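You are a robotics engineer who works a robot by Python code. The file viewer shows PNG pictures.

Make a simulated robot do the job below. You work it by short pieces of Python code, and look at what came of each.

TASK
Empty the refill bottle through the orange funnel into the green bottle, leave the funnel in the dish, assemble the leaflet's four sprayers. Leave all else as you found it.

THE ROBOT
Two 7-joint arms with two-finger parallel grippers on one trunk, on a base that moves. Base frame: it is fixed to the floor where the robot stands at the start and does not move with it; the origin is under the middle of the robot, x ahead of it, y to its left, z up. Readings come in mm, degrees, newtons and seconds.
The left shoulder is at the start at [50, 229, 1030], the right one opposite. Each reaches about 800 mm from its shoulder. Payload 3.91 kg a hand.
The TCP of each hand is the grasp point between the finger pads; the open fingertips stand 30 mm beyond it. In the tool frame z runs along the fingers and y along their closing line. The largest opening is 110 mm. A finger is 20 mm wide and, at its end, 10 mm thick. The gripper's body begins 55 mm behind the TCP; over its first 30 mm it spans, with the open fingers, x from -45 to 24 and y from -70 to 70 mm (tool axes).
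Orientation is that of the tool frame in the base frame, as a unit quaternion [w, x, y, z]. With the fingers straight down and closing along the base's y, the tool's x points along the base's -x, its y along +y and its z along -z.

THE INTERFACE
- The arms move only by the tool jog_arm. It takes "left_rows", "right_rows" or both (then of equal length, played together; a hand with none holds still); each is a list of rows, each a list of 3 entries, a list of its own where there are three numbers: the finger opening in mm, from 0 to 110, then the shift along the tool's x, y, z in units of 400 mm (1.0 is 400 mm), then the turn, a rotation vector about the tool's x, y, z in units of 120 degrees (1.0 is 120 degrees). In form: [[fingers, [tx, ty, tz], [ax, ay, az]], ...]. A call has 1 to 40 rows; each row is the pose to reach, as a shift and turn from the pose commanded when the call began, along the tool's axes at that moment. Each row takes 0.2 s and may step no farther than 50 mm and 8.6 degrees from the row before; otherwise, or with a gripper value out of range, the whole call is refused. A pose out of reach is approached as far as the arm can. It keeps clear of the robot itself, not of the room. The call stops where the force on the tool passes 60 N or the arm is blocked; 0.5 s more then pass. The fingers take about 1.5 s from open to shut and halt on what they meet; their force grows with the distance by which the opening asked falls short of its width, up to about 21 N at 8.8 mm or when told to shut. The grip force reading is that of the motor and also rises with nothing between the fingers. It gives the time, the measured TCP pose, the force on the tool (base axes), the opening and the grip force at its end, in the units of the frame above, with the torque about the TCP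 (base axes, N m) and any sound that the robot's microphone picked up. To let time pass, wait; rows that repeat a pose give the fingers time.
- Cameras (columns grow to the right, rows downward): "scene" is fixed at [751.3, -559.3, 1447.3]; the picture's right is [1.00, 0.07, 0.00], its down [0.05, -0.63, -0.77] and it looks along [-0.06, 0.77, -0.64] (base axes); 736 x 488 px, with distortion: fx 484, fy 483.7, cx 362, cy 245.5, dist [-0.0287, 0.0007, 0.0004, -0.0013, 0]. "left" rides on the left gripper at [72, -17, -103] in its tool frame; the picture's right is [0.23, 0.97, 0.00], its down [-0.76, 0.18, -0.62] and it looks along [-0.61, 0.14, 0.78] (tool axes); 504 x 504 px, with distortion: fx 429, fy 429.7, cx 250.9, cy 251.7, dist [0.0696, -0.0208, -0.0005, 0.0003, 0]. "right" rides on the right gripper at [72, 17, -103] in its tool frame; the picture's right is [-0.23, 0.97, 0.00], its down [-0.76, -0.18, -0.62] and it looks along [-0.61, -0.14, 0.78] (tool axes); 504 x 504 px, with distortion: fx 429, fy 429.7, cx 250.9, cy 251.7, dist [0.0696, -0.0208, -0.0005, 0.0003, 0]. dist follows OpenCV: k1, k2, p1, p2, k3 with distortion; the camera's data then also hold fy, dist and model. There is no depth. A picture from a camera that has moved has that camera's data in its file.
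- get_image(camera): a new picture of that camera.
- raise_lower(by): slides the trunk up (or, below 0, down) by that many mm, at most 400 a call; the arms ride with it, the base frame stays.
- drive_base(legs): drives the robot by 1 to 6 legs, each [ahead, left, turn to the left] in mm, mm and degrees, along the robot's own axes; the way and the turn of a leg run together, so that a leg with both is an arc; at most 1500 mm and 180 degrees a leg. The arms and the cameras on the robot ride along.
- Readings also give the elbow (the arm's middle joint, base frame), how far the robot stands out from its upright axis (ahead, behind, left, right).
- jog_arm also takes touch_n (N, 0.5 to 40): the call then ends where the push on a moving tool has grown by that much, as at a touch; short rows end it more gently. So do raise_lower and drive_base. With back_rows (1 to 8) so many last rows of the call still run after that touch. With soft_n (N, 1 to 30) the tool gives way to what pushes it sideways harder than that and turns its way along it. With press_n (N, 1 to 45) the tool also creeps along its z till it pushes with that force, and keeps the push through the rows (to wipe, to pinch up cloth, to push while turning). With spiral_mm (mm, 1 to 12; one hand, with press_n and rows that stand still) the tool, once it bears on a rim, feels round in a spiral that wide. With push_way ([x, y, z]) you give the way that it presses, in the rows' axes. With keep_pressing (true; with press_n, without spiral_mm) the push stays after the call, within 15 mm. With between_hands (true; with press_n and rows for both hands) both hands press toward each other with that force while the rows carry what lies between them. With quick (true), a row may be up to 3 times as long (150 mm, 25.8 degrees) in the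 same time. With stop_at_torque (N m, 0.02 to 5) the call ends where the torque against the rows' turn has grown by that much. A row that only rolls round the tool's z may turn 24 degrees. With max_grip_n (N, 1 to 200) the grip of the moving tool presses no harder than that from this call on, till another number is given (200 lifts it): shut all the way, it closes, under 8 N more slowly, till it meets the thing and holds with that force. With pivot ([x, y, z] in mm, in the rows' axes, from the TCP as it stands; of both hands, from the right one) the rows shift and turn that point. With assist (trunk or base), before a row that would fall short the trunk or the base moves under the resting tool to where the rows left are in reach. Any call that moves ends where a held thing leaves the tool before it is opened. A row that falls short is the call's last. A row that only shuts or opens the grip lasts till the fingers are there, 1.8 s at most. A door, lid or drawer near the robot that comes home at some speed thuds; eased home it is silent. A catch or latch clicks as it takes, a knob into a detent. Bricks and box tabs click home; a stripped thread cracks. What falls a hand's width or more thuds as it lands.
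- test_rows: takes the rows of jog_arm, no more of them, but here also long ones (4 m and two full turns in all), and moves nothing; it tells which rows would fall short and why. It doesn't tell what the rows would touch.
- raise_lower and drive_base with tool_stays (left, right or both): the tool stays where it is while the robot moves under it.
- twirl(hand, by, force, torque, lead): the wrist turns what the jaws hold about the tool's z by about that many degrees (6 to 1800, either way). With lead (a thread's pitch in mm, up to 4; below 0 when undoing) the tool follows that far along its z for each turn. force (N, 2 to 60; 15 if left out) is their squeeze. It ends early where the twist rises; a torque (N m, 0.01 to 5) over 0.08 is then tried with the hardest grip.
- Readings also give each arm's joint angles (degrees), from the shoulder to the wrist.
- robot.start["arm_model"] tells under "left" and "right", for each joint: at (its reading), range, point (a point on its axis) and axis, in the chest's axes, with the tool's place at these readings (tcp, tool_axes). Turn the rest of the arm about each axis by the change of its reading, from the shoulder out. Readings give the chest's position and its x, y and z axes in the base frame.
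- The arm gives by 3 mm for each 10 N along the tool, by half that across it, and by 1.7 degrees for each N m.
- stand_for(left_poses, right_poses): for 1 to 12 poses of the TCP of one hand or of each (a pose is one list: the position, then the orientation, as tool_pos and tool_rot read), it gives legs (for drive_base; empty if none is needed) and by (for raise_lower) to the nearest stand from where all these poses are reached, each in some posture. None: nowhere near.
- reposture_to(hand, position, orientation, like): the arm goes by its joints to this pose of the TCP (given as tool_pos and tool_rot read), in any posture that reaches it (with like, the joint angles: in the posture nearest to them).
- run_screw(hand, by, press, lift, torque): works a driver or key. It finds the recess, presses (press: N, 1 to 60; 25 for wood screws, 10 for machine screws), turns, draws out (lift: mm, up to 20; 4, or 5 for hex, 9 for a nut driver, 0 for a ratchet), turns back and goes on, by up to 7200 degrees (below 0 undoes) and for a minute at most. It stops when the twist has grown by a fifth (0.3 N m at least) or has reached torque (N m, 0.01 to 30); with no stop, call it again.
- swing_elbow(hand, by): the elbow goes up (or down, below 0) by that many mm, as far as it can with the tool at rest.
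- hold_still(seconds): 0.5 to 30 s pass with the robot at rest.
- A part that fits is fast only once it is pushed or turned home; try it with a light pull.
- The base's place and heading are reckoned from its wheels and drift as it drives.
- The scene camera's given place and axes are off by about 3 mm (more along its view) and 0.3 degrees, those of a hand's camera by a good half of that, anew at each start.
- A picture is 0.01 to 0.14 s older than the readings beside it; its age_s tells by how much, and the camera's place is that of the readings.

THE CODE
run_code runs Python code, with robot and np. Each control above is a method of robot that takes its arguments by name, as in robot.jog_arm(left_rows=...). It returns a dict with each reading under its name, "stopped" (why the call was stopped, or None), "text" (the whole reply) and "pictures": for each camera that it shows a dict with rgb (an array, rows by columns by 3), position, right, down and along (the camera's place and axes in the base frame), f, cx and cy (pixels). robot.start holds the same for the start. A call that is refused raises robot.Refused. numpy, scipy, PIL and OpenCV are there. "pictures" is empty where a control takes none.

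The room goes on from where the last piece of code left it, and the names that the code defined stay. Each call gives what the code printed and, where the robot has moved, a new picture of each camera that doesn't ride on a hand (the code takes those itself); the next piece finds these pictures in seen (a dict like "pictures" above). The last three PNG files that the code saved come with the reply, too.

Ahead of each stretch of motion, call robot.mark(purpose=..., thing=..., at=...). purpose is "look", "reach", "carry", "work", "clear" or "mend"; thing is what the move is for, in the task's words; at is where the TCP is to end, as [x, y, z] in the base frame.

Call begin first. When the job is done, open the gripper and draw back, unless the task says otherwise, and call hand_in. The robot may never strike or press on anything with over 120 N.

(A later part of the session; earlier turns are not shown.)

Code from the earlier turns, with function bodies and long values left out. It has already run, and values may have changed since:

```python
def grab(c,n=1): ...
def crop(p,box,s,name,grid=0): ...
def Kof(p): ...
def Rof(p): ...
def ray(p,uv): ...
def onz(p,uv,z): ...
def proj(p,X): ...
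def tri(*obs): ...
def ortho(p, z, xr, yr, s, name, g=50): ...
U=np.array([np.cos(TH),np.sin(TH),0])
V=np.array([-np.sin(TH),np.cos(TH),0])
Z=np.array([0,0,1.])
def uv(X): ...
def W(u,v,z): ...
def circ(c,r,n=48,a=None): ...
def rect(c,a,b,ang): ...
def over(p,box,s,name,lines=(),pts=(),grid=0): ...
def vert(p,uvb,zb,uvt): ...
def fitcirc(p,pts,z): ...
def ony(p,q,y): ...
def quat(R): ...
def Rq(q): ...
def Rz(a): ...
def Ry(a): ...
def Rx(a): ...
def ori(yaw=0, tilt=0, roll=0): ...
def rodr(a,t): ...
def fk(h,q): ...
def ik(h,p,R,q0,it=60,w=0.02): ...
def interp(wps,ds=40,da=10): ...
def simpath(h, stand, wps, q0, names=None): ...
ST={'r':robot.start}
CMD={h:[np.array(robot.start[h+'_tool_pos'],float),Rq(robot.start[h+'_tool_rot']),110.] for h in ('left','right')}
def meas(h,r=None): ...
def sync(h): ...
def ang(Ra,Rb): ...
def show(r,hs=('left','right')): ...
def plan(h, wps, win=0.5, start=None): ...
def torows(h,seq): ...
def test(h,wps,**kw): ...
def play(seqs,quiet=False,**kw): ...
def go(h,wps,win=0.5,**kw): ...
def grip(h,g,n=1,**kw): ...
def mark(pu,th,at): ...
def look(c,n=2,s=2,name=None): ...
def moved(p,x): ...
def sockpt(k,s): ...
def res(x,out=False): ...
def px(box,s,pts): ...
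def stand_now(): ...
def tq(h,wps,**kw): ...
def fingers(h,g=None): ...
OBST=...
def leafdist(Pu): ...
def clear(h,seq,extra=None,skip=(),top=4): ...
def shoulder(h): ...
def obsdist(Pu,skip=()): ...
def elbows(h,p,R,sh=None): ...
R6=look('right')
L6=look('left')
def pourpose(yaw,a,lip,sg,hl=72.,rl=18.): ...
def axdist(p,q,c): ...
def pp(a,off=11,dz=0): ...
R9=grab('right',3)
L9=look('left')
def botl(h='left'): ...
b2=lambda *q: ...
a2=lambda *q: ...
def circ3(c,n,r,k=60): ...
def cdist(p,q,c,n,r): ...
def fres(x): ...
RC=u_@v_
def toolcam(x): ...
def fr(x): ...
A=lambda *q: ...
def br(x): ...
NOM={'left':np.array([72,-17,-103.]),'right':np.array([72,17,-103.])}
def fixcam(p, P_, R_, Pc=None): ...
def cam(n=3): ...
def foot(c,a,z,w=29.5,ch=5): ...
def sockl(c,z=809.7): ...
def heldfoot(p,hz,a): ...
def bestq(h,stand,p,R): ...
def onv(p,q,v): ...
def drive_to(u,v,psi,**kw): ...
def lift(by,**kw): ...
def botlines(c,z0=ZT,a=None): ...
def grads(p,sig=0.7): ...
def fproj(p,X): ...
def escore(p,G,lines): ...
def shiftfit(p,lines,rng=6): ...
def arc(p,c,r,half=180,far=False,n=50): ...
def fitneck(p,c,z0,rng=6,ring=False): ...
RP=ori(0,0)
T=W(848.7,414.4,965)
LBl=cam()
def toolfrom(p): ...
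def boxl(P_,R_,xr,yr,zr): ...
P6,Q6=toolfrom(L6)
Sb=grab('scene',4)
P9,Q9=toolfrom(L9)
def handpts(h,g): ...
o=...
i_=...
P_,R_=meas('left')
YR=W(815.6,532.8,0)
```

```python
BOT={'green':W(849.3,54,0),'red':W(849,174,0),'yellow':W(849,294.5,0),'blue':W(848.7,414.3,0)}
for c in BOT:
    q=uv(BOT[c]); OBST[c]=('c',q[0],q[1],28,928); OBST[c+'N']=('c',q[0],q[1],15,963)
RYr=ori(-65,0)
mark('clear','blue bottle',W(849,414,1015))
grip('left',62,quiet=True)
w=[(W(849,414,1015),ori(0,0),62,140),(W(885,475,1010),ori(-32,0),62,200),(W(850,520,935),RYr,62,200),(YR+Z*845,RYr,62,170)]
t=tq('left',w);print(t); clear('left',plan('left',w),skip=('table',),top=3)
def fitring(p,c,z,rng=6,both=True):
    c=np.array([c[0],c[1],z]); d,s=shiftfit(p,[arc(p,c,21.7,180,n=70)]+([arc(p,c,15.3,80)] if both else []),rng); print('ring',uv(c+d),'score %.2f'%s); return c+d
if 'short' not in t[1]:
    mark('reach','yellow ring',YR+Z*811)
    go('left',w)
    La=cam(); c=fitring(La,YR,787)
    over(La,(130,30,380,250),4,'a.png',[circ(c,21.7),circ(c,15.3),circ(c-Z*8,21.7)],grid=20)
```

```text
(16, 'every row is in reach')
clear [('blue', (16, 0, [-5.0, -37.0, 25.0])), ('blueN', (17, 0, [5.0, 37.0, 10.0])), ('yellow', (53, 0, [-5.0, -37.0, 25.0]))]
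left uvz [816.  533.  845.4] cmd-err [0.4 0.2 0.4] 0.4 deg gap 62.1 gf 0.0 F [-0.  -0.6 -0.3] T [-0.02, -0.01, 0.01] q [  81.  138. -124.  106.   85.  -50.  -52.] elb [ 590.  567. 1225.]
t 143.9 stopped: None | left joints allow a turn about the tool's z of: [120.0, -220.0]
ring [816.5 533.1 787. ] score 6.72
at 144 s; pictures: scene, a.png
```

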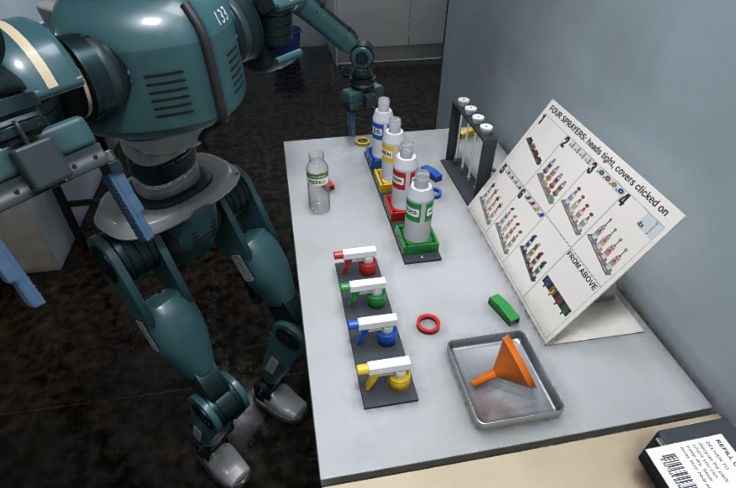

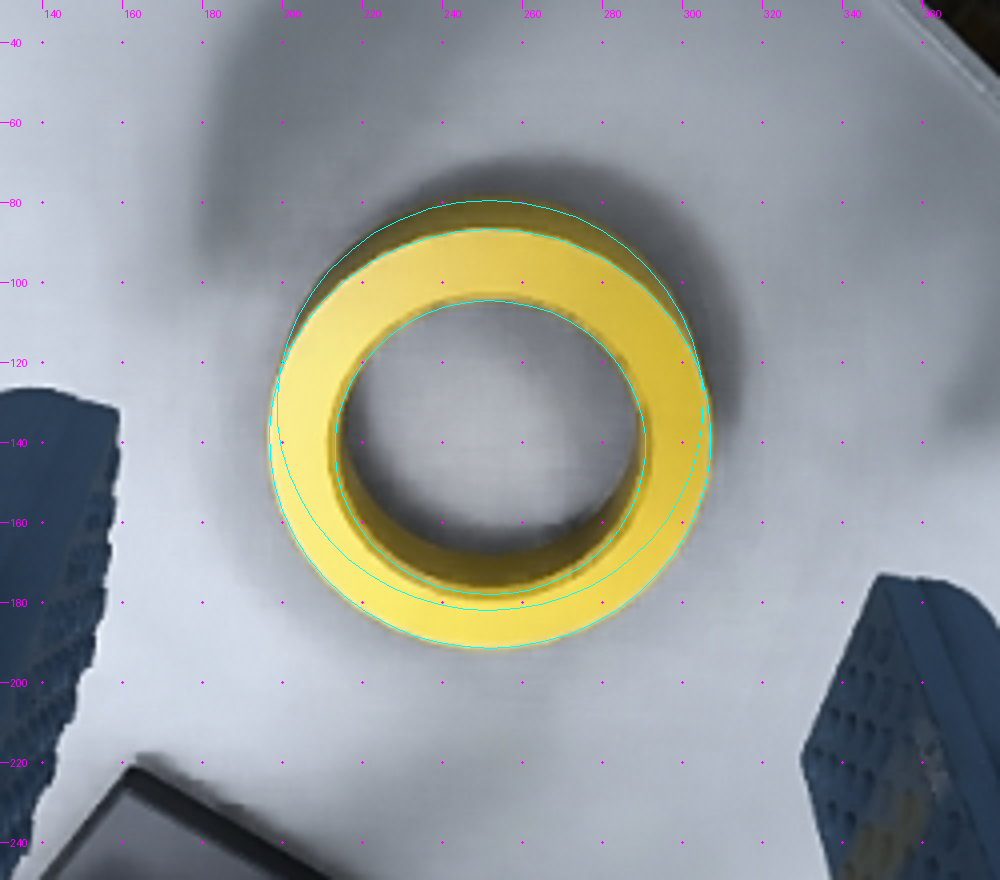

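```python
def ringinhand(p):
    c=p['P']+p['R']@np.array([0,0,22.5]); d=p['position']-c
    L=[arc(p,c,21.9,55),arc(p,c,21.9,55,True),arc(p,c,15.9,180)]
    d,s=shiftfit(p,L,4); c=c+d; print('ring in hand',p['R'].T@(c-p['P']),'score %.2f'%s); return c
def neckbelow(p,c,z0=783,rng=5):
    c=np.array([c[0],c[1],0.])
    L=[arc(p,c+Z*(z0+149),21,70),arc(p,c+Z*(z0+149),13.9,55)]
    d,s=shiftfit(p,L,rng); print('neck',uv(c+d),'score %.2f'%s); return c+d
def ringlook(col):
    p=cam(); c=ringinhand(p); n=neckbelow(p,BOT[col])
    over(p,(150,30,360,260),4,'a.png',[circ(c,21.9),circ(c,15.9)]+botlines(n,783)[:3],grid=20)
    e=n-c; e[2]=0; print('offset',uv(e)); return p,c,n,e
G=np.r_[c[:2],811.5]
mark('reach','yellow ring',G)
go('left',[(G,RYr,62,70)],win=0.4,quiet=True)
r=grip('left',0)
T=BOT['yellow']+Z*1008
w=[(G+Z*45,RYr,None,120),(W(855,520,935),RYr,None,200),(W(900,470,1015),RYr,None,200),(T+Z*12+U*10,ori(-80,0),None,200),(T,ori(-80,0),None,70)]
t=tq('left',w);print(t); clear('left',plan('left',w),extra=np.array([[0,0,22,22.]]),skip=('table',),top=3)
if 39<r['left_finger_gap']<46 and 'short' not in t[1]:
    mark('carry','yellow ring',BOT['yellow']+Z*965)
    go('left',w)
    La,c,n,e=ringlook('yellow')
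```

```text
left uvz [816.4 533.6 812.1] cmd-err [-0.1  0.5  0.6] 0.4 deg gap 41.4 gf 20.8 F [-1.1 -0.1  0.4] T [0.04, 0.01, 0.02] q [  81.  133. -130.  102.   86.  -43.  -51.] elb [ 617.  565. 1221.]
t 146.5 stopped: None | left joints allow a turn about the tool's z of: [120.0, -220.0]
(15, 'every row is in reach')
clear [('yellowN', (1, 14, [0.0, 0.0, 22.0])), ('blueN', (18, 9, [0.0, 0.0, 22.0])), ('yellow', (36, 14, [0.0, 0.0, 22.0]))]
left uvz [ 847.7  294.9 1008.6] cmd-err [-1.3  0.4  0.6] 0.3 deg gap 41.4 gf 20.8 F [ 0.8 -0.2  0.1] T [-0.03, 0.01, 0.0] q [ 57. 123. -71. 136.  95. -71. -19.] elb [ 691.  534. 1295.]
t 149.8 stopped: None | left joints allow a turn about the tool's z of: [150.0, -190.0]
ring in hand [ 0.7 -0.3 22.5] score 4.60
neck [849.9 295.4   0. ] score 8.78
offset [ 1.3 -0.3  0. ]
at 150 s; pictures: scene, a.png
```

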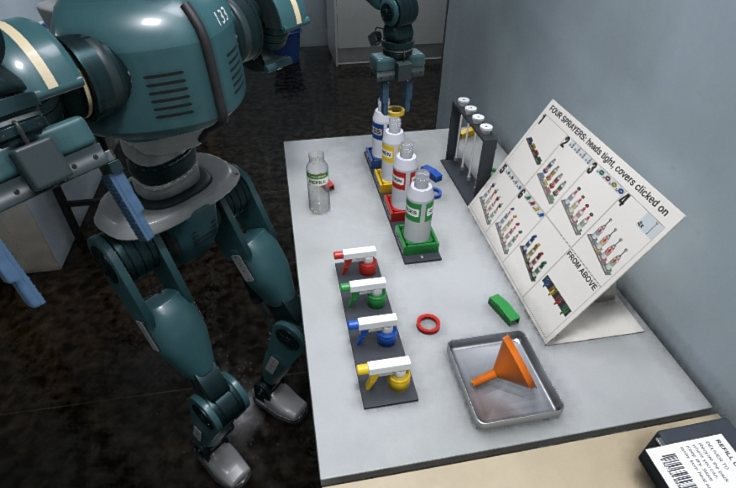

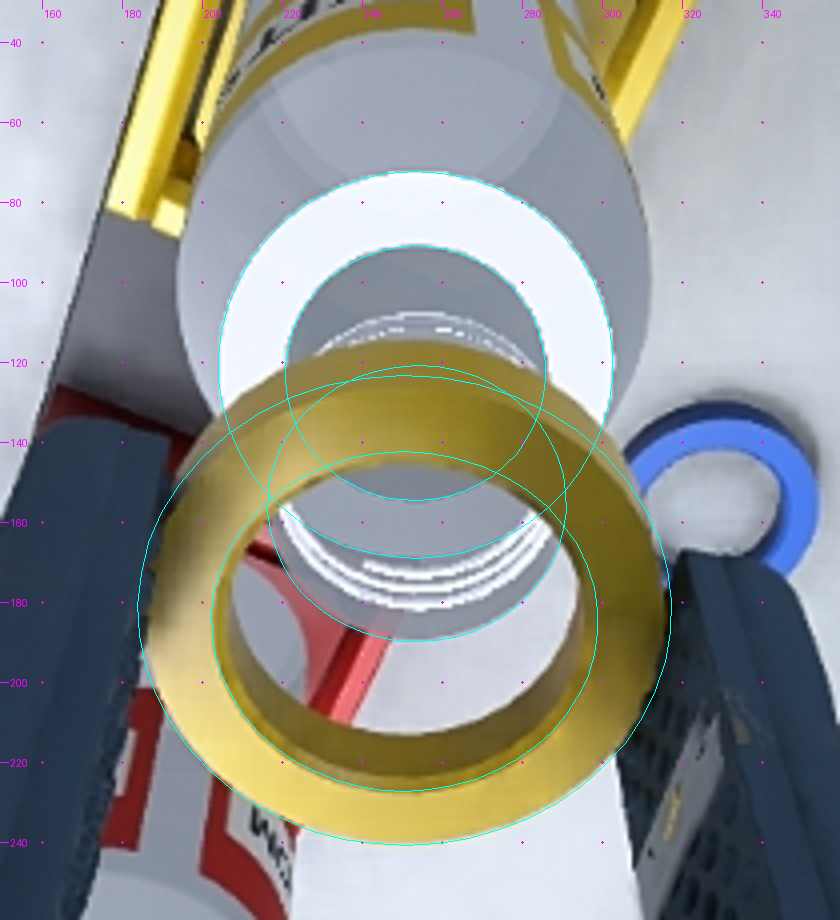

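```python
def ringdown(col,e,zend=964.5):
    p,R,_=CMD['left']; T=np.r_[(p+e)[:2],zend]
    mark('carry',col+' ring',T)
    r=go('left',[(np.r_[T[:2],p[2]-7],R,None,25),(T-Z*3,R,None,25)],win=0.2,touch_n=4)
    return meas('left')[0][2]
BOT['yellow']=n.copy()
z=ringdown('yellow',e)
La=cam(); crop(La,(150,30,360,280),4,'a.png',20)
```

```text
left uvz [849.6 295.4 964.7] cmd-err [-0.7  1.1  3.2] 0.3 deg gap 41.4 gf 20.6 F [-0.2  0.3  0.9] T [-0.03, 0.02, -0.01] q [ 54. 119. -78. 135.  88. -64. -16.] elb [ 713.  529. 1286.]
t 152.8 stopped: stopped in row 11 (left hand): the force on the tool changed by as much as was asked; the commanded pose now lies on the row's line, as far along as the tool got | left joints allow a turn about the tool's z of: [150.0, -180.0] / stopped in row 11 (left hand): the force on the tool changed by as much as was asked; the commanded pose now lies on the row's line, as far along as the tool got
at 153 s; pictures: scene, a.png
```

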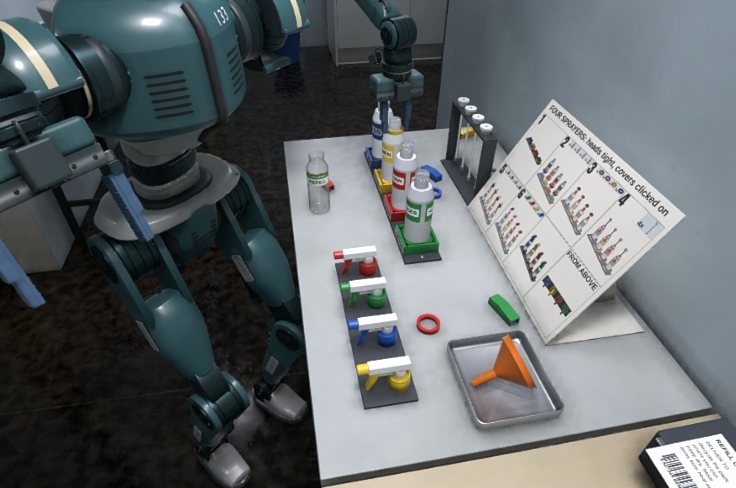

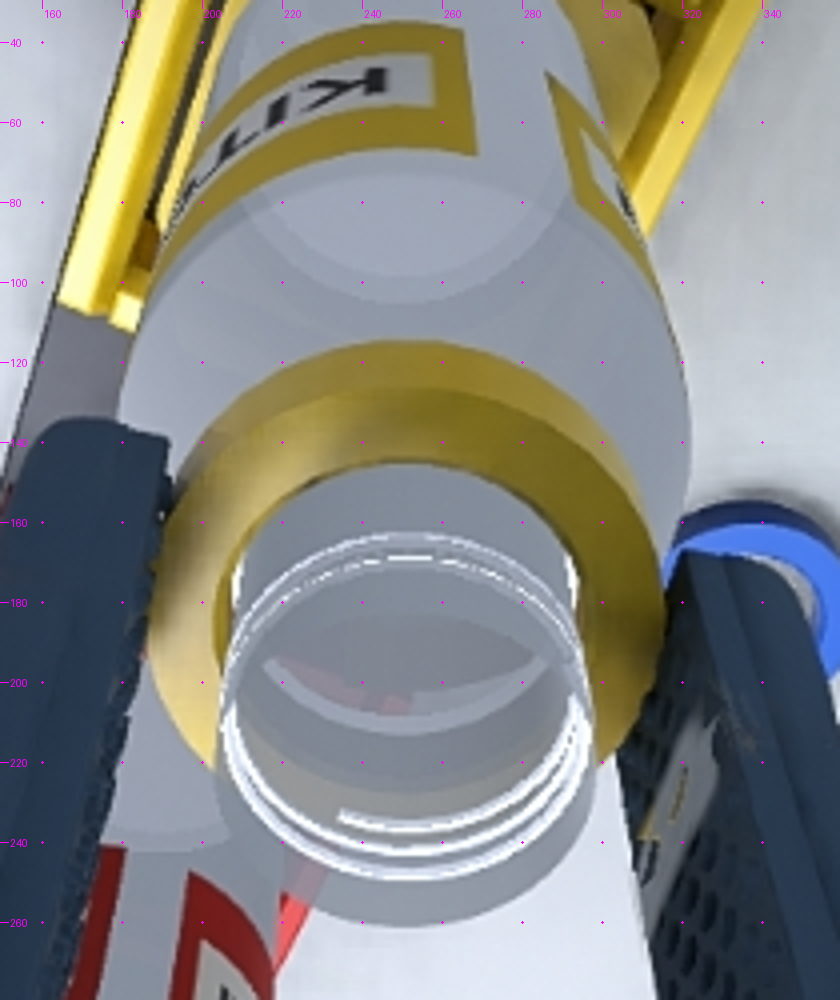

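```python
def clear(h,seq,extra=None,skip=(),top=4,g=None):
    best={}
    for i,(p,R,gg) in enumerate(seq):
        S=handpts(h,g or gg or ST['r'][h+'_finger_gap'])
        if extra is not None: S=np.vstack([S,extra])
        X=p+S[:,:3]@R.T; Pu=np.c_[X@U,X@V,X[:,2]]
        for n,o in list(OBST.items())+[('leaf',None)]:
            if n in skip: continue
            if o is None: d=leafdist(Pu)
            else:
                if o[0]=='c': D=np.c_[np.hypot(Pu[:,0]-o[1],Pu[:,1]-o[2])-o[3],Pu[:,2]-o[4]]
                else: D=np.c_[np.maximum(o[1]-Pu[:,0],Pu[:,0]-o[2]),np.maximum(o[3]-Pu[:,1],Pu[:,1]-o[4]),Pu[:,2]-o[5]]
                d=np.where(D.max(1)>0,np.linalg.norm(np.maximum(D,0),axis=1),D.max(1))
            d=d-S[:,3]; k=d.argmin()
            if n not in best or d[k]<best[n][0]: best[n]=(round(float(d[k])),i,S[k,:3].round().tolist())
    L=sorted(best.items(),key=lambda kv:kv[1][0])[:top]; print('clear',L); return L[0][1][0]
def fitring(p,c,z=788.5,rng=6):
    c=np.array([c[0],c[1],z]); d,s=shiftfit(p,[arc(p,c,21.5,180,n=70),arc(p,c,15.6,80,True)],rng); print('ring',uv(c+d),'score %.2f'%s); return c+d
def ringinhand(p):
    c=p['P']+p['R']@np.array([0,0,23.]);
    L=[arc(p,c,21.5,55),arc(p,c,21.5,55,True),arc(p,c,15.6,60,True),arc(p,c-Z*9.5,21.5,45)]
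    d,s=shiftfit(p,L,3.5); c=c+d; print('ring in hand',p['R'].T@(c-p['P']),'score %.2f'%s); return c
BR=fitring(La,W(942,238,0)); BR[2]=0
if np.linalg.norm(BR-W(942,238,0))>5: BR=W(942,238,0)
Rr=ori(-97,0); p,R,_=CMD['left']
w=[(p+Z*50,R,60,140),(BR+Z*1012,Rr,60,200),(BR+Z*848,Rr,60,170)]
t=tq('left',w+[(BR+Z*811,Rr,60,170)]);print(t); cl=clear('left',plan('left',w+[(BR+Z*811,Rr,60,170)])[2:],skip=('table',),top=5)
if 'short' not in t[1] and cl>8:
    mark('clear','yellow ring',p+Z*50)
    grip('left',60,quiet=True)
    mark('reach','blue ring',BR+Z*811)
    go('left',w)
    La=cam(); c=fitring(La,BR)
    over(La,(0,0,504,300),2.5,'a.png',[circ(c,21.5),circ(c,15.6)],grid=50)
```

```text
ring [941.  237.6 788.5] score 3.58
(13, 'every row is in reach')
clear [('socks', (12, 10, [-2.0, -39.0, -10.0])), ('rack', (14, 6, [19.0, 55.0, -60.0])), ('yellowN', (16, 0, [5.0, -36.0, 25.0])), ('yellow', (17, 10, [19.0, -55.0, -60.0])), ('red', (28, 7, [-19.0, -55.0, -60.0]))]
left uvz [941.2 237.6 846.7] cmd-err [ 0.3 -0.  -1.3] 0.4 deg gap 59.5 gf 0.2 F [-0.3  0.9 -0.3] T [-0.02, -0.02, 0.03] q [ 40.  90. -73. 108.  79. -59. -31.] elb [ 818.  460. 1194.]
t 156.1 stopped: None | left joints allow a turn about the tool's z of: [140.0, -200.0]
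ring [940.8 237.9 788.5] score 6.22
at 156 s; pictures: scene, a.png
```

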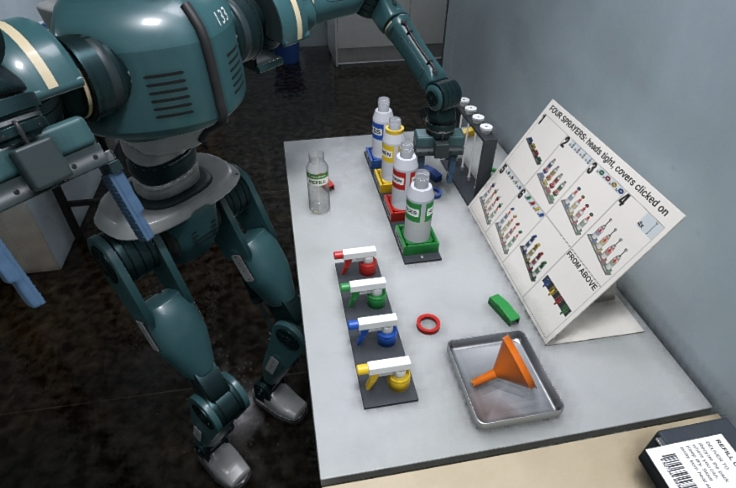

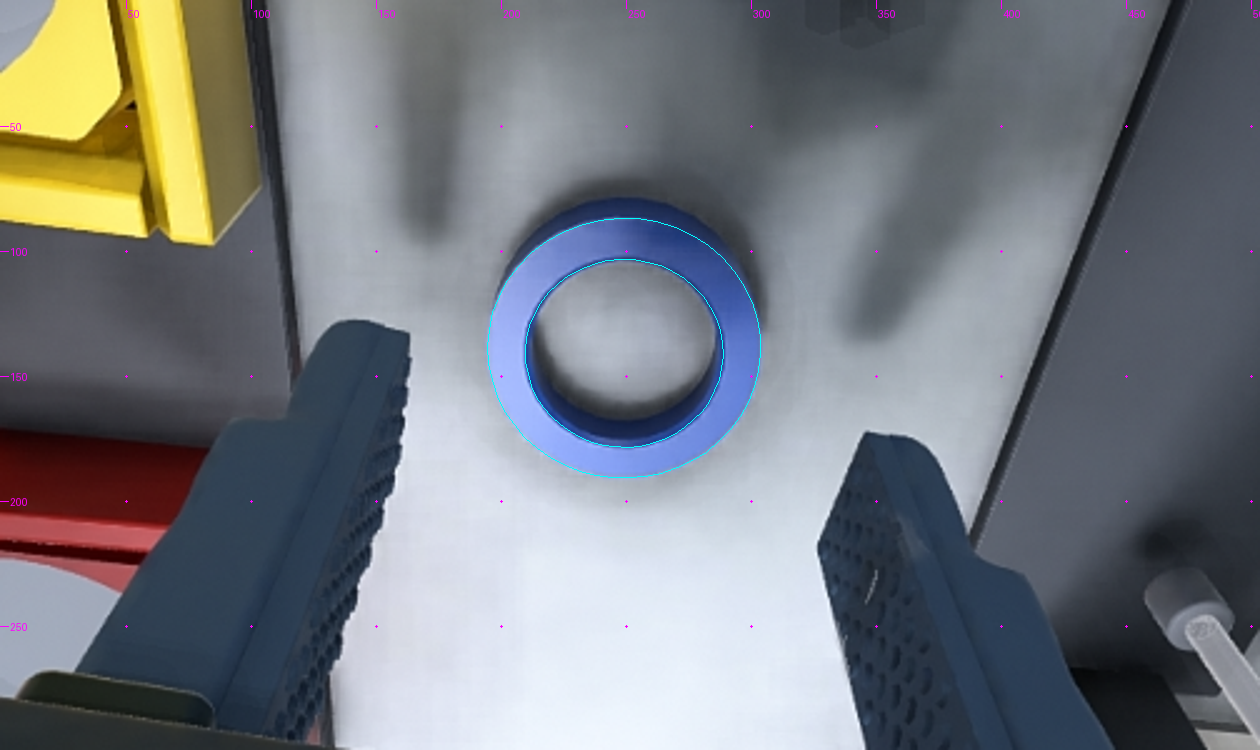

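```python
def ringpick(col,c,mid,Rp):
    R=CMD['left'][1]; G=np.r_[c[:2],811.5]; T=BOT[col]+Z*1008
    w=mid(G,R)+[(T+Z*10,Rp,None,200),(T,Rp,None,70)]
    t=tq('left',[(G,R,None,70)]+w);print(t); cl=clear('left',plan('left',w,start=(G,R,42.)),extra=np.array([[x,y,27,7.] for x,y in [(16,0),(-16,0)]]),skip=('table',col+'N'),top=3)
    if 'short' in t[1] or cl<7: return None
    mark('reach',col+' ring',G)
    go('left',[(G,R,None,70)],win=0.4,quiet=True)
    r=grip('left',0)
    if not 39<r['left_finger_gap']<46: return None
    mark('carry',col+' ring',BOT[col]+Z*965)
    r=go('left',w)
    return None if r['stopped'] else ringlook(col)
out=ringpick('blue',c,lambda G,R:[(np.r_[G[:2],990],R,None,170),(W(925,300,1022),R,None,200)],ori(-97,0))
```

```text
(17, 'every row is in reach')
clear [('rack', (14, 0, [19.0, 55.0, -60.0])), ('yellow', (16, 0, [19.0, -55.0, -60.0])), ('socks', (23, 0, [-5.0, -27.0, 25.0]))]
left uvz [942.  236.5 809.9] cmd-err [ 1.2 -1.4 -1.6] 0.4 deg gap 41.8 gf 21.1 F [ 0.4 -0.7 -0.4] T [-0.01, -0.01, -0.02] q [ 38.  86. -75. 103.  76. -55. -30.] elb [ 825.  456. 1178.]
t 158.5 stopped: None | left joints allow a turn about the tool's z of: [140.0, -200.0]
left uvz [ 848.6  413.4 1006.6] cmd-err [-0.1 -0.9 -1.4] 0.4 deg gap 41.8 gf 21.2 F [-0.1 -0.2 -0.6] T [-0.02, 0.02, 0.01] q [ 61. 139. -84. 128.  99. -66. -64.] elb [ 605.  546. 1312.]
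t 161.6 stopped: None | left joints allow a turn about the tool's z of: [110.0, -260.0]
ring in hand [-1.   0.2 23. ] score 5.75
neck [849.1 415.2   0. ] score 8.97
offset [-0.1  2.   0. ]
at 162 s; pictures: scene, a.png
```

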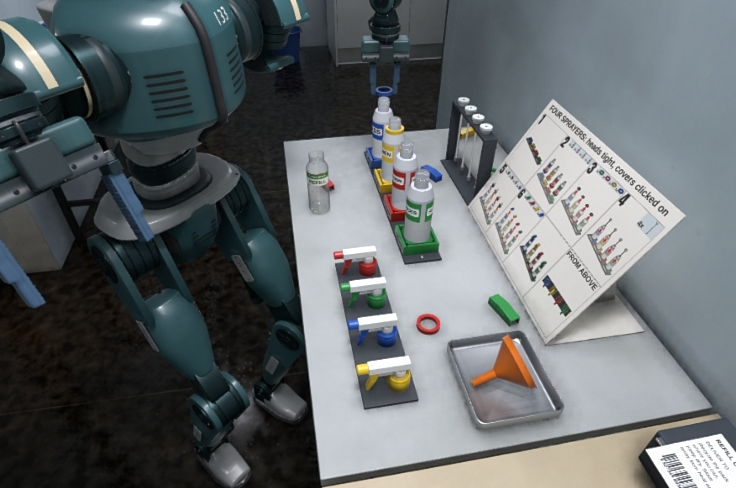

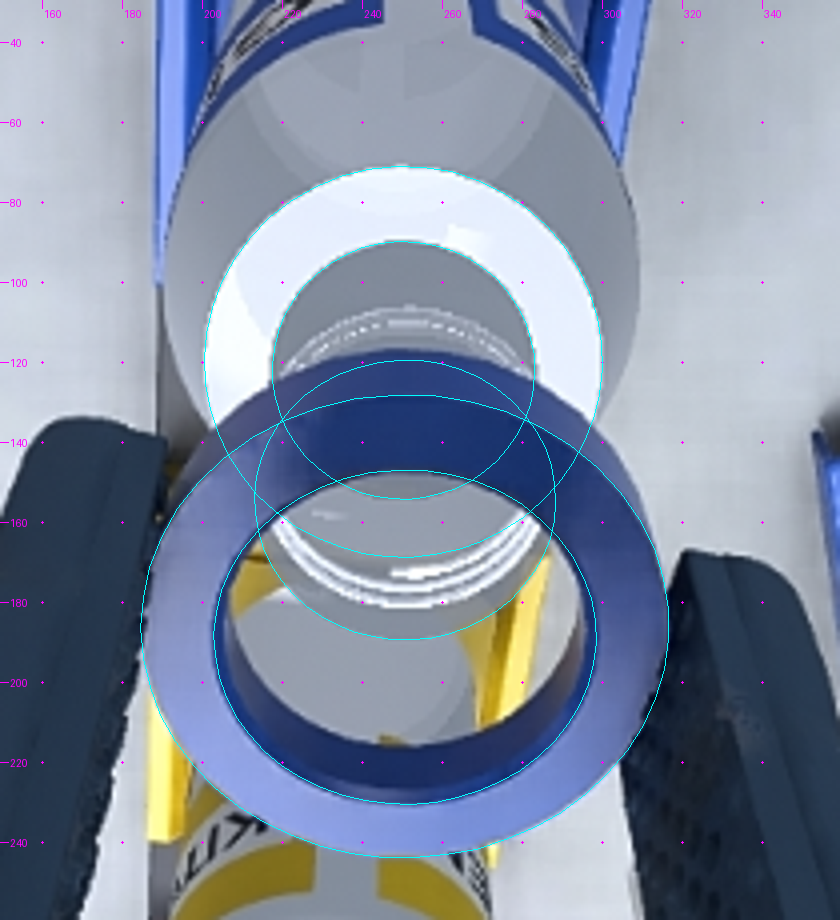

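```python
La,c,n,e=out; BOT['blue']=n.copy()
z=ringdown('blue',e-V*0.5,963.5)
if z<967:
    Rr=ori(-140,0); p,R,_=CMD['left']; GR=W(1124,305,0)
    w=[(p+Z*60,R,60,140),(W(1040,350,1040),ori(-125,0),60,200),(GR+Z*1030,Rr,60,200),(GR+Z*1005,Rr,60,120)]
    t=tq('left',w+[(GR+Z*811,Rr,60,170)]);print(t); cl=clear('left',plan('left',w)[2:],skip=('table',),top=3)
    if 'short' not in t[1] and cl>8:
        mark('clear','blue ring',p+Z*60)
        grip('left',60,quiet=True)
        mark('reach','green ring',GR+Z*811)
        go('left',w)
        La=cam(); c=fitring(La,GR,rng=10)
        over(La,(0,0,504,330),2.5,'a.png',[circ(c,21.5),circ(c,15.6),np.array([W(1051,173,953.5),W(1051,390,953.5)]),np.array([W(1213,100,779),W(1213,400,779)])],grid=50)
```

```text
left uvz [849.  415.5 962.1] cmd-err [ 0.4 -0.3  1.6] 0.4 deg gap 41.8 gf 21.2 F [0.  0.1 0.3] T [0.01, -0.01, 0.03] q [ 61. 135. -92. 126.  93. -59. -62.] elb [ 626.  545. 1306.]
t 164.4 stopped: stopped in row 11 (left hand): the force on the tool changed by as much as was asked; the commanded pose now lies on the row's line, as far along as the tool got | left joints allow a turn about the tool's z of: [110.0, -230.0] / stopped in row 11 (left hand): the force on the tool changed by as much as was asked; the commanded pose now lies on the row's line, as far along as the tool got
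(19, 'every row is in reach')
clear [('wall', (13, 11, [84.0, -20.0, -119.0])), ('blueN', (18, 0, [-5.0, -36.0, 25.0])), ('rack', (33, 7, [-5.0, -36.0, 25.0]))]
left uvz [1124.6  304.3 1004.3] cmd-err [ 0.6 -0.7 -0.7] 0.4 deg gap 59.7 gf 0.1 F [-0.2 -0.1 -0.6] T [0.03, 0.03, 0.01] q [  57.   79.  -50.   63.   82.  -94. -114.] elb [ 848.  420. 1177.]
t 168.1 stopped: None | left joints allow a turn about the tool's z of: [50.0, -280.0]
ring [1120.6  304.3  788.5] score 6.71
at 168 s; pictures: scene, a.png
```

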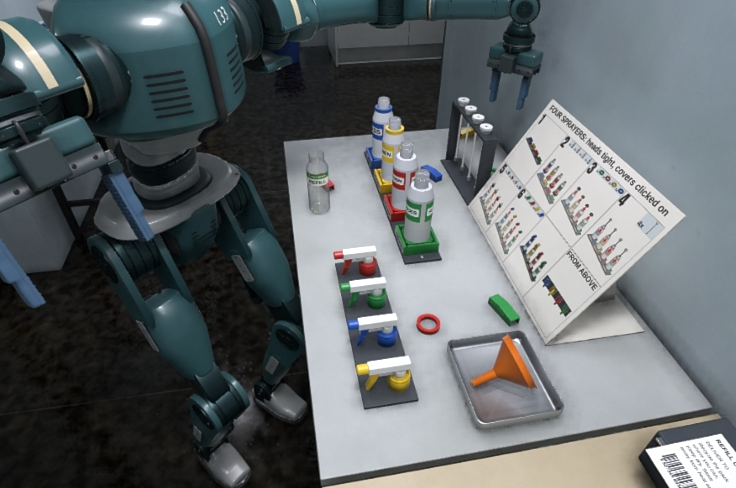

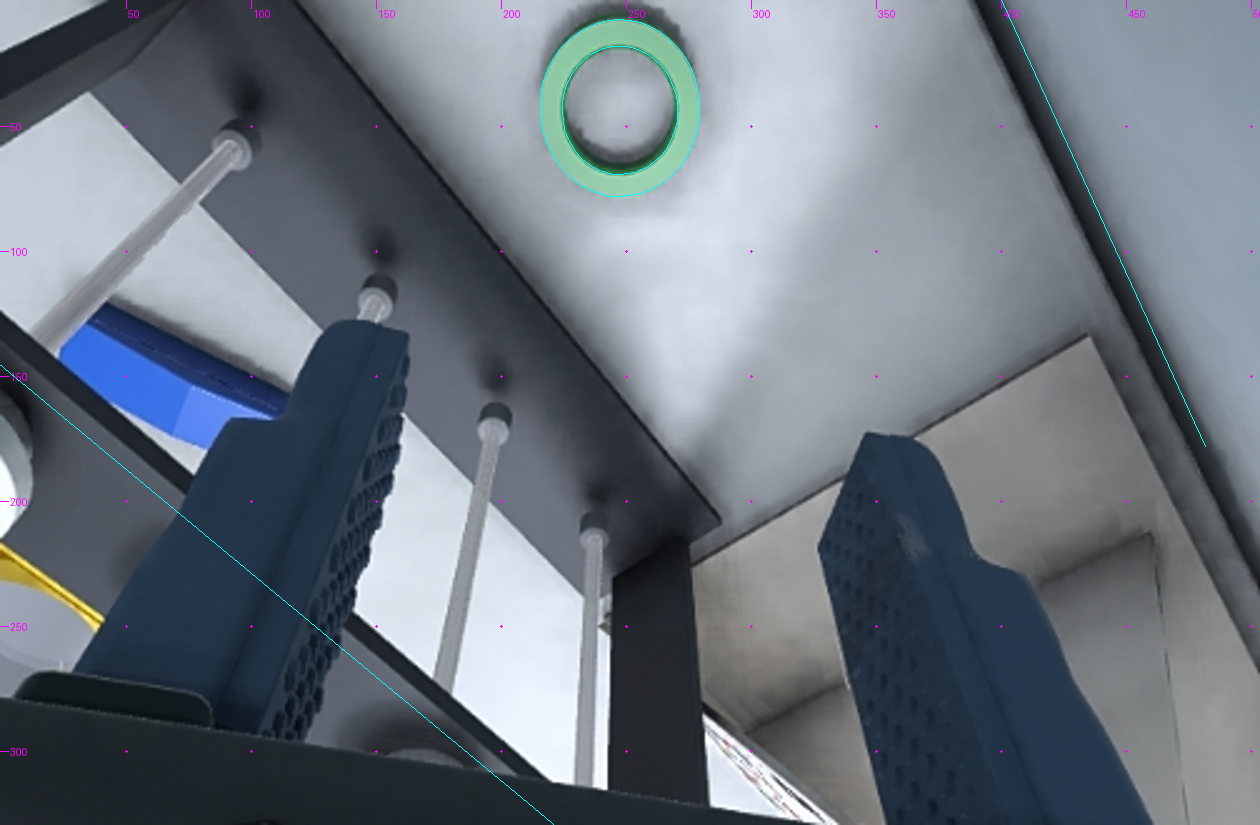

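```python
print('rack back',[uv(onz(La,q,953.5)) for q in px((0,0),2.5,[(0,330),(178,492),(345,640),(505,778)])],'base',[uv(onz(La,q,783)) for q in px((0,0),2.5,[(300,5),(718,522),(90,92)])])
print('wall foot',[uv(onz(La,q,779)) for q in px((0,0),2.5,[(975,0),(1260,580)])])
print('tube ends',[uv(onz(La,q,810)) for q in px((0,0),2.5,[(233,149),(375,303),(493,428),(594,538)])])
OBST['rack']=('b',1021,1056,172,391,973)
GR=np.r_[c[:2],0]; Rr=ori(-145,0); G=GR+Rr[:,0]*4.5
w=[(G+Z*985,Rr,58,80),(G+Z*850,Rr,58,120)]
t=tq('left',w+[(G+Z*811,Rr,58,170)]);print(t); cl=clear('left',plan('left',w+[(G+Z*811,Rr,58,170)]),skip=('table',),top=3)
elbows('left',G+Z*811,Rr)
if 'short' not in t[1] and cl>8:
    mark('reach','green ring',G+Z*811)
    go('left',w)
    La=cam(); c=fitring(La,GR)
    over(La,(0,0,504,330),2,'a.png',[circ(c,21.5),circ(c,15.6)],grid=50)
    Sb=grab('scene',3); crop(Sb,(400,0,580,180),6,'b.png')
```

```text
rack back [array([1055.7,  365.5,  953.5]), array([1053.8,  333. ,  953.5]), array([1052.3,  295.2,  953.5]), array([1051.6,  250.3,  953.5])] base [array([1068.8,  372.5,  783. ]), array([1067.1,  176.7,  783. ]), array([1007.9,  392. ,  783. ])]
wall foot [array([1208.6,  267.4,  779. ]), array([1209.9,   32.9,  779. ])]
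tube ends [array([1039.3,  360.6,  810. ]), array([1039.2,  310.9,  810. ]), array([1039.7,  262. ,  810. ]), array([1039.5,  211.8,  810. ])]
(11, 'every row is in reach')
clear [('wall', (6, 3, [84.0, -20.0, -119.0])), ('rack', (15, 5, [-19.0, -55.0, -60.0])), ('leaf', (67, 10, [-19.0, 55.0, -60.0]))]
   swivel 45 elbow [ 878.  354. 1168.] rack 10 bend 56
   swivel 70 elbow [ 863.  376. 1134.] rack 4 bend 64
   swivel 90 elbow [ 851.  381. 1102.] rack -1 bend 70
   swivel 110 elbow [ 839.  374. 1070.] rack -9 bend 77
   swivel 135 elbow [ 828.  349. 1036.] rack -16 bend 83
   swivel 160 elbow [ 824.  312. 1015.] rack -21 bend 87
at 168 s; pictures: scene
```

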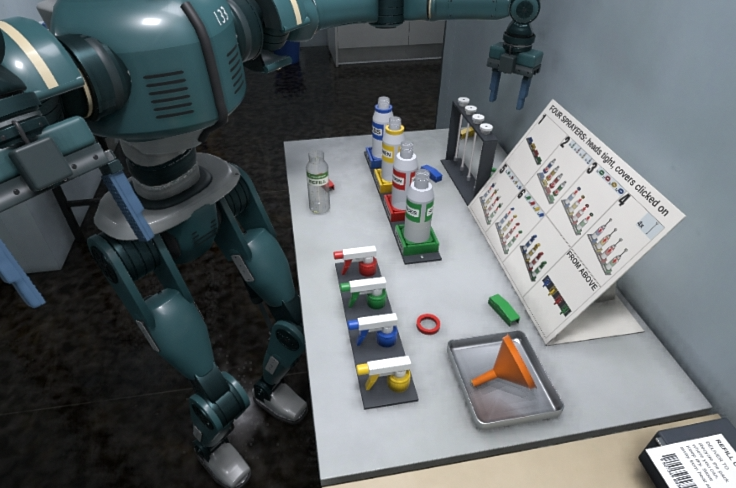

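```python
Rr=ori(-141,0); G=GR+Rr[:,0]*4.5
w=[(G+Z*985,Rr,58,80),(G+Z*850,Rr,58,110)]
t=tq('left',w+[(G+Z*811,Rr,58,170)]);print(t); cl=clear('left',plan('left',w+[(G+Z*811,Rr,58,170)]),skip=('table',),top=3)
if 'short' not in t[1] and cl>8:
    mark('reach','green ring',G+Z*811)
    r=go('left',w)
    La=cam(); c=fitring(La,GR)
    over(La,(0,0,504,330),2,'a.png',[circ(c,21.5),circ(c,15.6)],grid=50)
    Sb=grab('scene',3); wr_=La['P']+Z*190; el=np.array(r['left_elbow'])
    over(Sb,(380,0,580,180),6,'b.png',[np.array([wr_,el])])
    X=wr_+np.outer(np.linspace(0,1,30),el-wr_)-Z*39; print('forearm axis to rack after descent',obsdist(np.c_[X@U,X@V,X[:,2]])['rack'])
```

```text
(12, 'every row is in reach')
clear [('wall', (11, 2, [84.0, -20.0, -119.0])), ('rack', (13, 11, [-19.0, -55.0, -60.0])), ('leaf', (68, 5, [-19.0, 55.0, -60.0]))]
left uvz [1123.   307.3  849.7] cmd-err [-1.1  0.2 -0.3] 0.2 deg gap 57.8 gf 0.1 F [-0.1 -0.7 -0.2] T [0.03, 0.01, 0.0] q [  44.   72.  -58.   52.   87.  -72. -119.] elb [ 852.  399. 1128.]
t 170.6 stopped: None | left joints allow a turn about the tool's z of: [50.0, -290.0]
ring [1121.3  303.8  788.5] score 6.41
forearm axis to rack after descent 47.33596462417543
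at 171 s; pictures: scene, a.png, b.png
```

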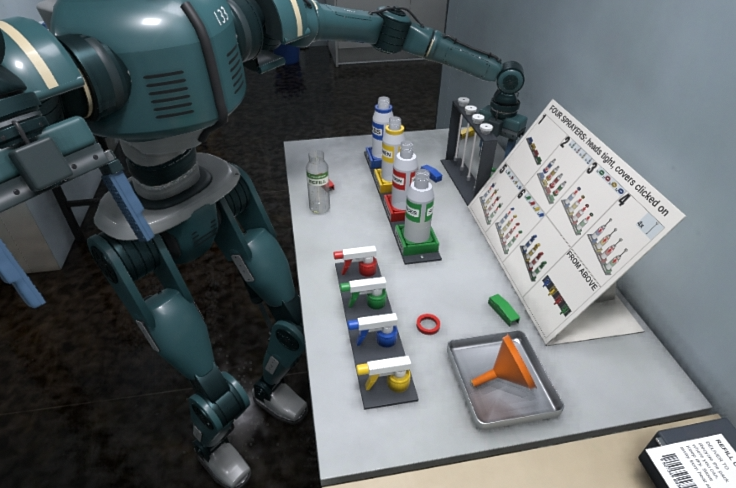

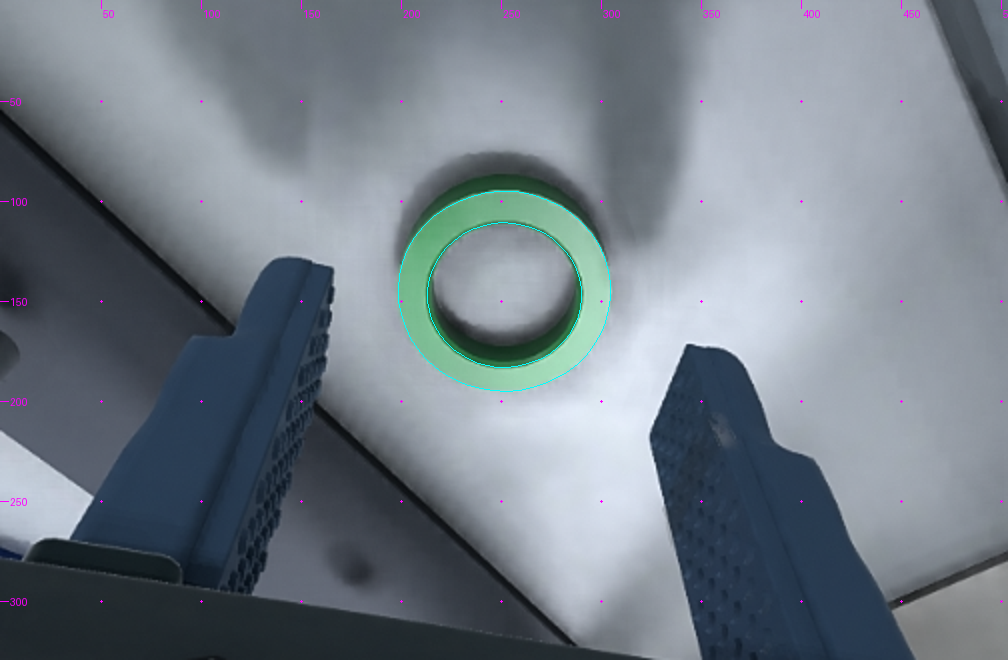

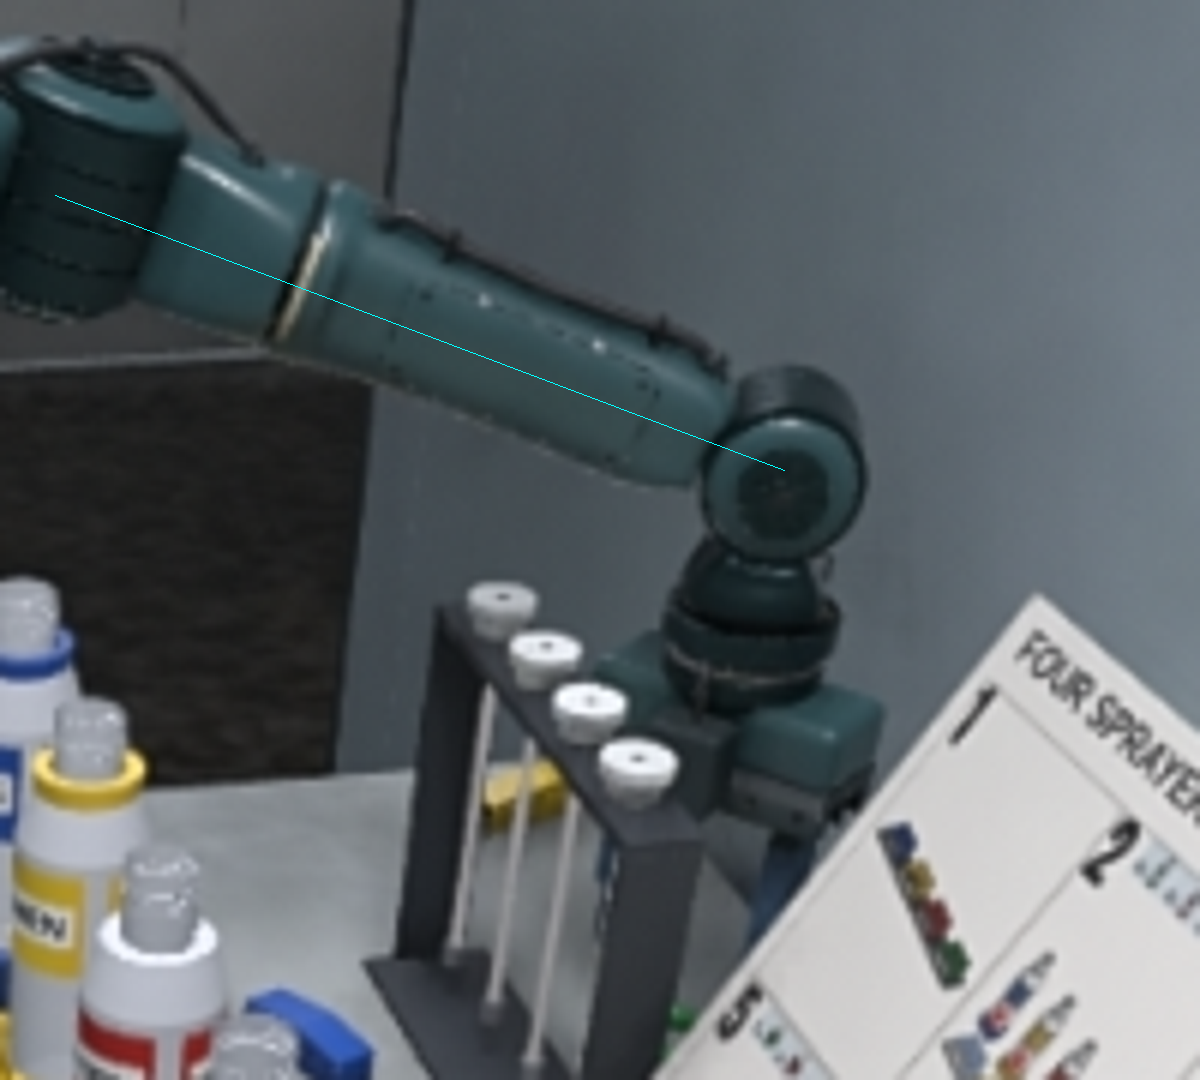

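```python
XO=[0.]
def ringinhand(p):
    c=p['P']+p['R']@np.array([XO[0],0,22.5]);
    L=[arc(p,c,21.5,55),arc(p,c,21.5,55,True),arc(p,c,15.6,60,True),arc(p,c-Z*9.5,21.5,45)]
    d,s=shiftfit(p,L,3.5); c=c+d; print('ring in hand',p['R'].T@(c-p['P']),'score %.2f'%s); return c
XO[0]=-4.
g_=c+Rr[:,0]*4.0; Rp=ori(-120,0); keep=BOT['green'].copy(); BOT['green']=keep+Rp[:,0]*4
out=ringpick('green',g_,lambda G,R:[(np.r_[G[:2],1035],R,None,140),(W(1000,250,1045),ori(-133,0),None,200)],Rp)
```

```text
(24, 'every row is in reach')
clear [('wall', (11, 7, [84.0, -20.0, -119.0])), ('rack', (13, 0, [-19.0, -55.0, -60.0])), ('redN', (45, 16, [5.0, -27.0, 25.0]))]
left uvz [1124.6  305.5  810.8] cmd-err [ 0.2 -0.8 -0.7] 0.3 deg gap 42.0 gf 20.6 F [ 0.2  0.1 -0.6] T [-0.03, 0.01, -0.01] q [  42.   67.  -58.   45.   87.  -69. -122.] elb [ 856.  381. 1108.]
t 172.9 stopped: None | left joints allow a turn about the tool's z of: [50.0, -290.0]
left uvz [ 850.4   57.  1009.4] cmd-err [-0.9 -0.4  1.4] 0.4 deg gap 42.0 gf 20.7 F [-0.4  0.1 -0.6] T [0.0, -0.02, 0.01] q [  59.   64.  -56.  122.   82. -101.  -22.] elb [ 874.  352. 1140.]
t 177.6 stopped: None | left joints allow a turn about the tool's z of: [150.0, -190.0]
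ring in hand [-4.4  0.  22.5] score 7.53
neck [849.2  55.1   0. ] score 7.02
offset [0.4 1.3 0. ]
at 178 s; pictures: scene, a.png
```

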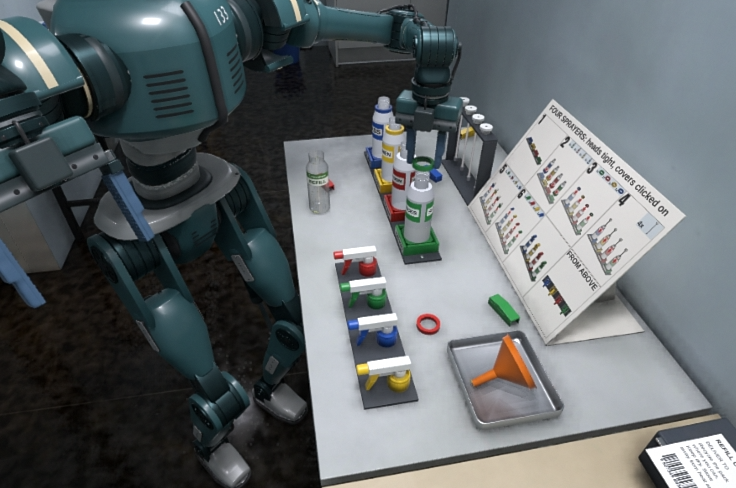

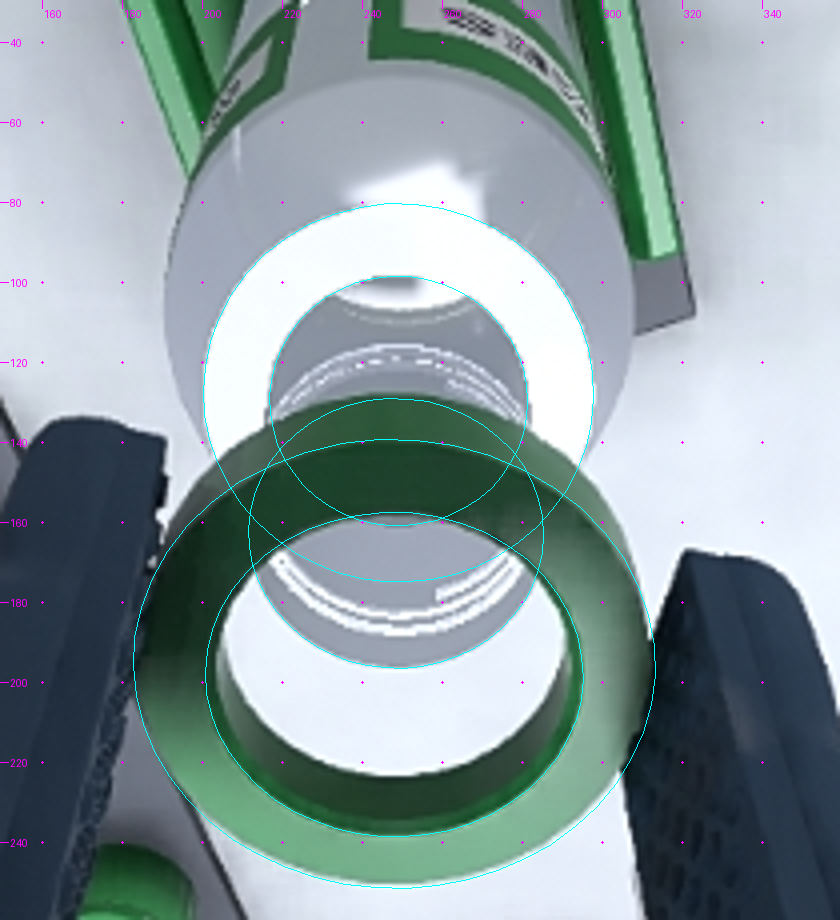

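```python
La,c,n,e=out; BOT['green']=n.copy(); XO[0]=0
z=ringdown('green',e,964)
def swivel(h='left'):
    sh=shoulder(h); P_,R_=meas(h); w=P_-190*R_[:,2]; e=(w-sh)/np.linalg.norm(w-sh); up=Z-e*(e@Z); up/=np.linalg.norm(up); out=np.cross(up,e)*(1 if h=='left' else -1)
    el=np.array(ST['r'][h+'_elbow'])-sh; return np.degrees(np.arctan2(el@out,el@up))
def armclear(seq,t,h='left'):
    sh=shoulder(h); best=(999,)
    for i,(p,R,g) in enumerate(seq):
        w=p-190*R[:,2]; d=np.linalg.norm(w-sh); e=(w-sh)/d; a=(310**2-301**2+d*d)/(2*d); rr=np.sqrt(max(310**2-a*a,0)); up=Z-e*(e@Z); up/=np.linalg.norm(up); out=np.cross(up,e)*(1 if h=='left' else -1)
        el=sh+a*e+rr*(np.cos(np.radians(t))*up+np.sin(np.radians(t))*out)
        for X,rad in [(w+np.outer(np.linspace(0,.5,8),el-w),36),(w+np.outer(np.linspace(.5,.85,6),el-w),45),(el[None],68),(el+np.outer(np.linspace(0,1,8),sh-el),60)]:
            o=obsdist(np.c_[X@U,X@V,X[:,2]]); k=min(o,key=o.get)
            if o[k]-rad<best[0]: best=(round(o[k]-rad),k,i,rad,uv(el).round())
    print('arm clear at swivel %.0f'%t,best); return best[0]
if z<967:
    Rr=ori(-105,0); p,R,_=CMD['left']; RRg=W(810,-172.5,0)
    w=[(p+Z*55,R,60,140),(W(825,-110,1000),Rr,60,200),(RRg+Z*900,Rr,60,200),(RRg+Z*850,Rr,60,120)]
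    full=plan('left',w+[(RRg+Z*811,Rr,60,170)])
    t=tq('left',w+[(RRg+Z*811,Rr,60,170)]);print(t); cl=clear('left',full[2:],skip=('table',),top=3); ac=armclear(full,swivel()+10)
    if 'short' not in t[1] and cl>8 and ac>10:
        mark('clear','green ring',p+Z*55)
        grip('left',60,quiet=True)
        mark('reach','red ring',RRg+Z*811)
        go('left',w)
        La=cam(); c=fitring(La,RRg,rng=8); LRR=La
        over(La,(0,0,504,330),2.5,'a.png',[circ(c,21.5),circ(c,15.6)],grid=50)
```

```text
left uvz [850.7  58.2 963.1] cmd-err [-0.9 -0.5  2.1] 0.4 deg gap 42.0 gf 20.5 F [0.6 0.4 1. ] T [0.03, 0.04, 0.02] q [ 54.  65. -59. 121.  77. -95. -23.] elb [ 869.  359. 1130.]
t 180.5 stopped: stopped in row 11 (left hand): the force on the tool changed by as much as was asked; the commanded pose now lies on the row's line, as far along as the tool got | left joints allow a turn about the tool's z of: [150.0, -200.0] / stopped in row 11 (left hand): the force on the tool changed by as much as was asked; the commanded pose now lies on the row's line, as far along as the tool got
(15, 'every row is in reach')
clear [('heads', (14, 12, [-2.0, -39.0, -10.0])), ('greenN', (21, 0, [5.0, -36.0, 25.0])), ('green', (48, 0, [5.0, -36.0, 25.0]))]
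arm clear at swivel 111 (28, 'redN', 14, 68, array([ 821.,  124., 1050.]))
left uvz [ 812.4 -171.5  849.8] cmd-err [ 2.4  1.  -0.2] 0.3 deg gap 59.9 gf 0.0 F [ 0.7 -0.2 -0.2] T [-0.02, 0.01, 0.01] q [ 62.  20. -77.  74.  64. -86.  -7.] elb [ 835.  127. 1072.]
t 184.5 stopped: None | left joints allow a turn about the tool's z of: [170.0, -220.0]
ring [ 811.5 -172.8  788.5] score 6.49
at 185 s; pictures: scene, a.png
```

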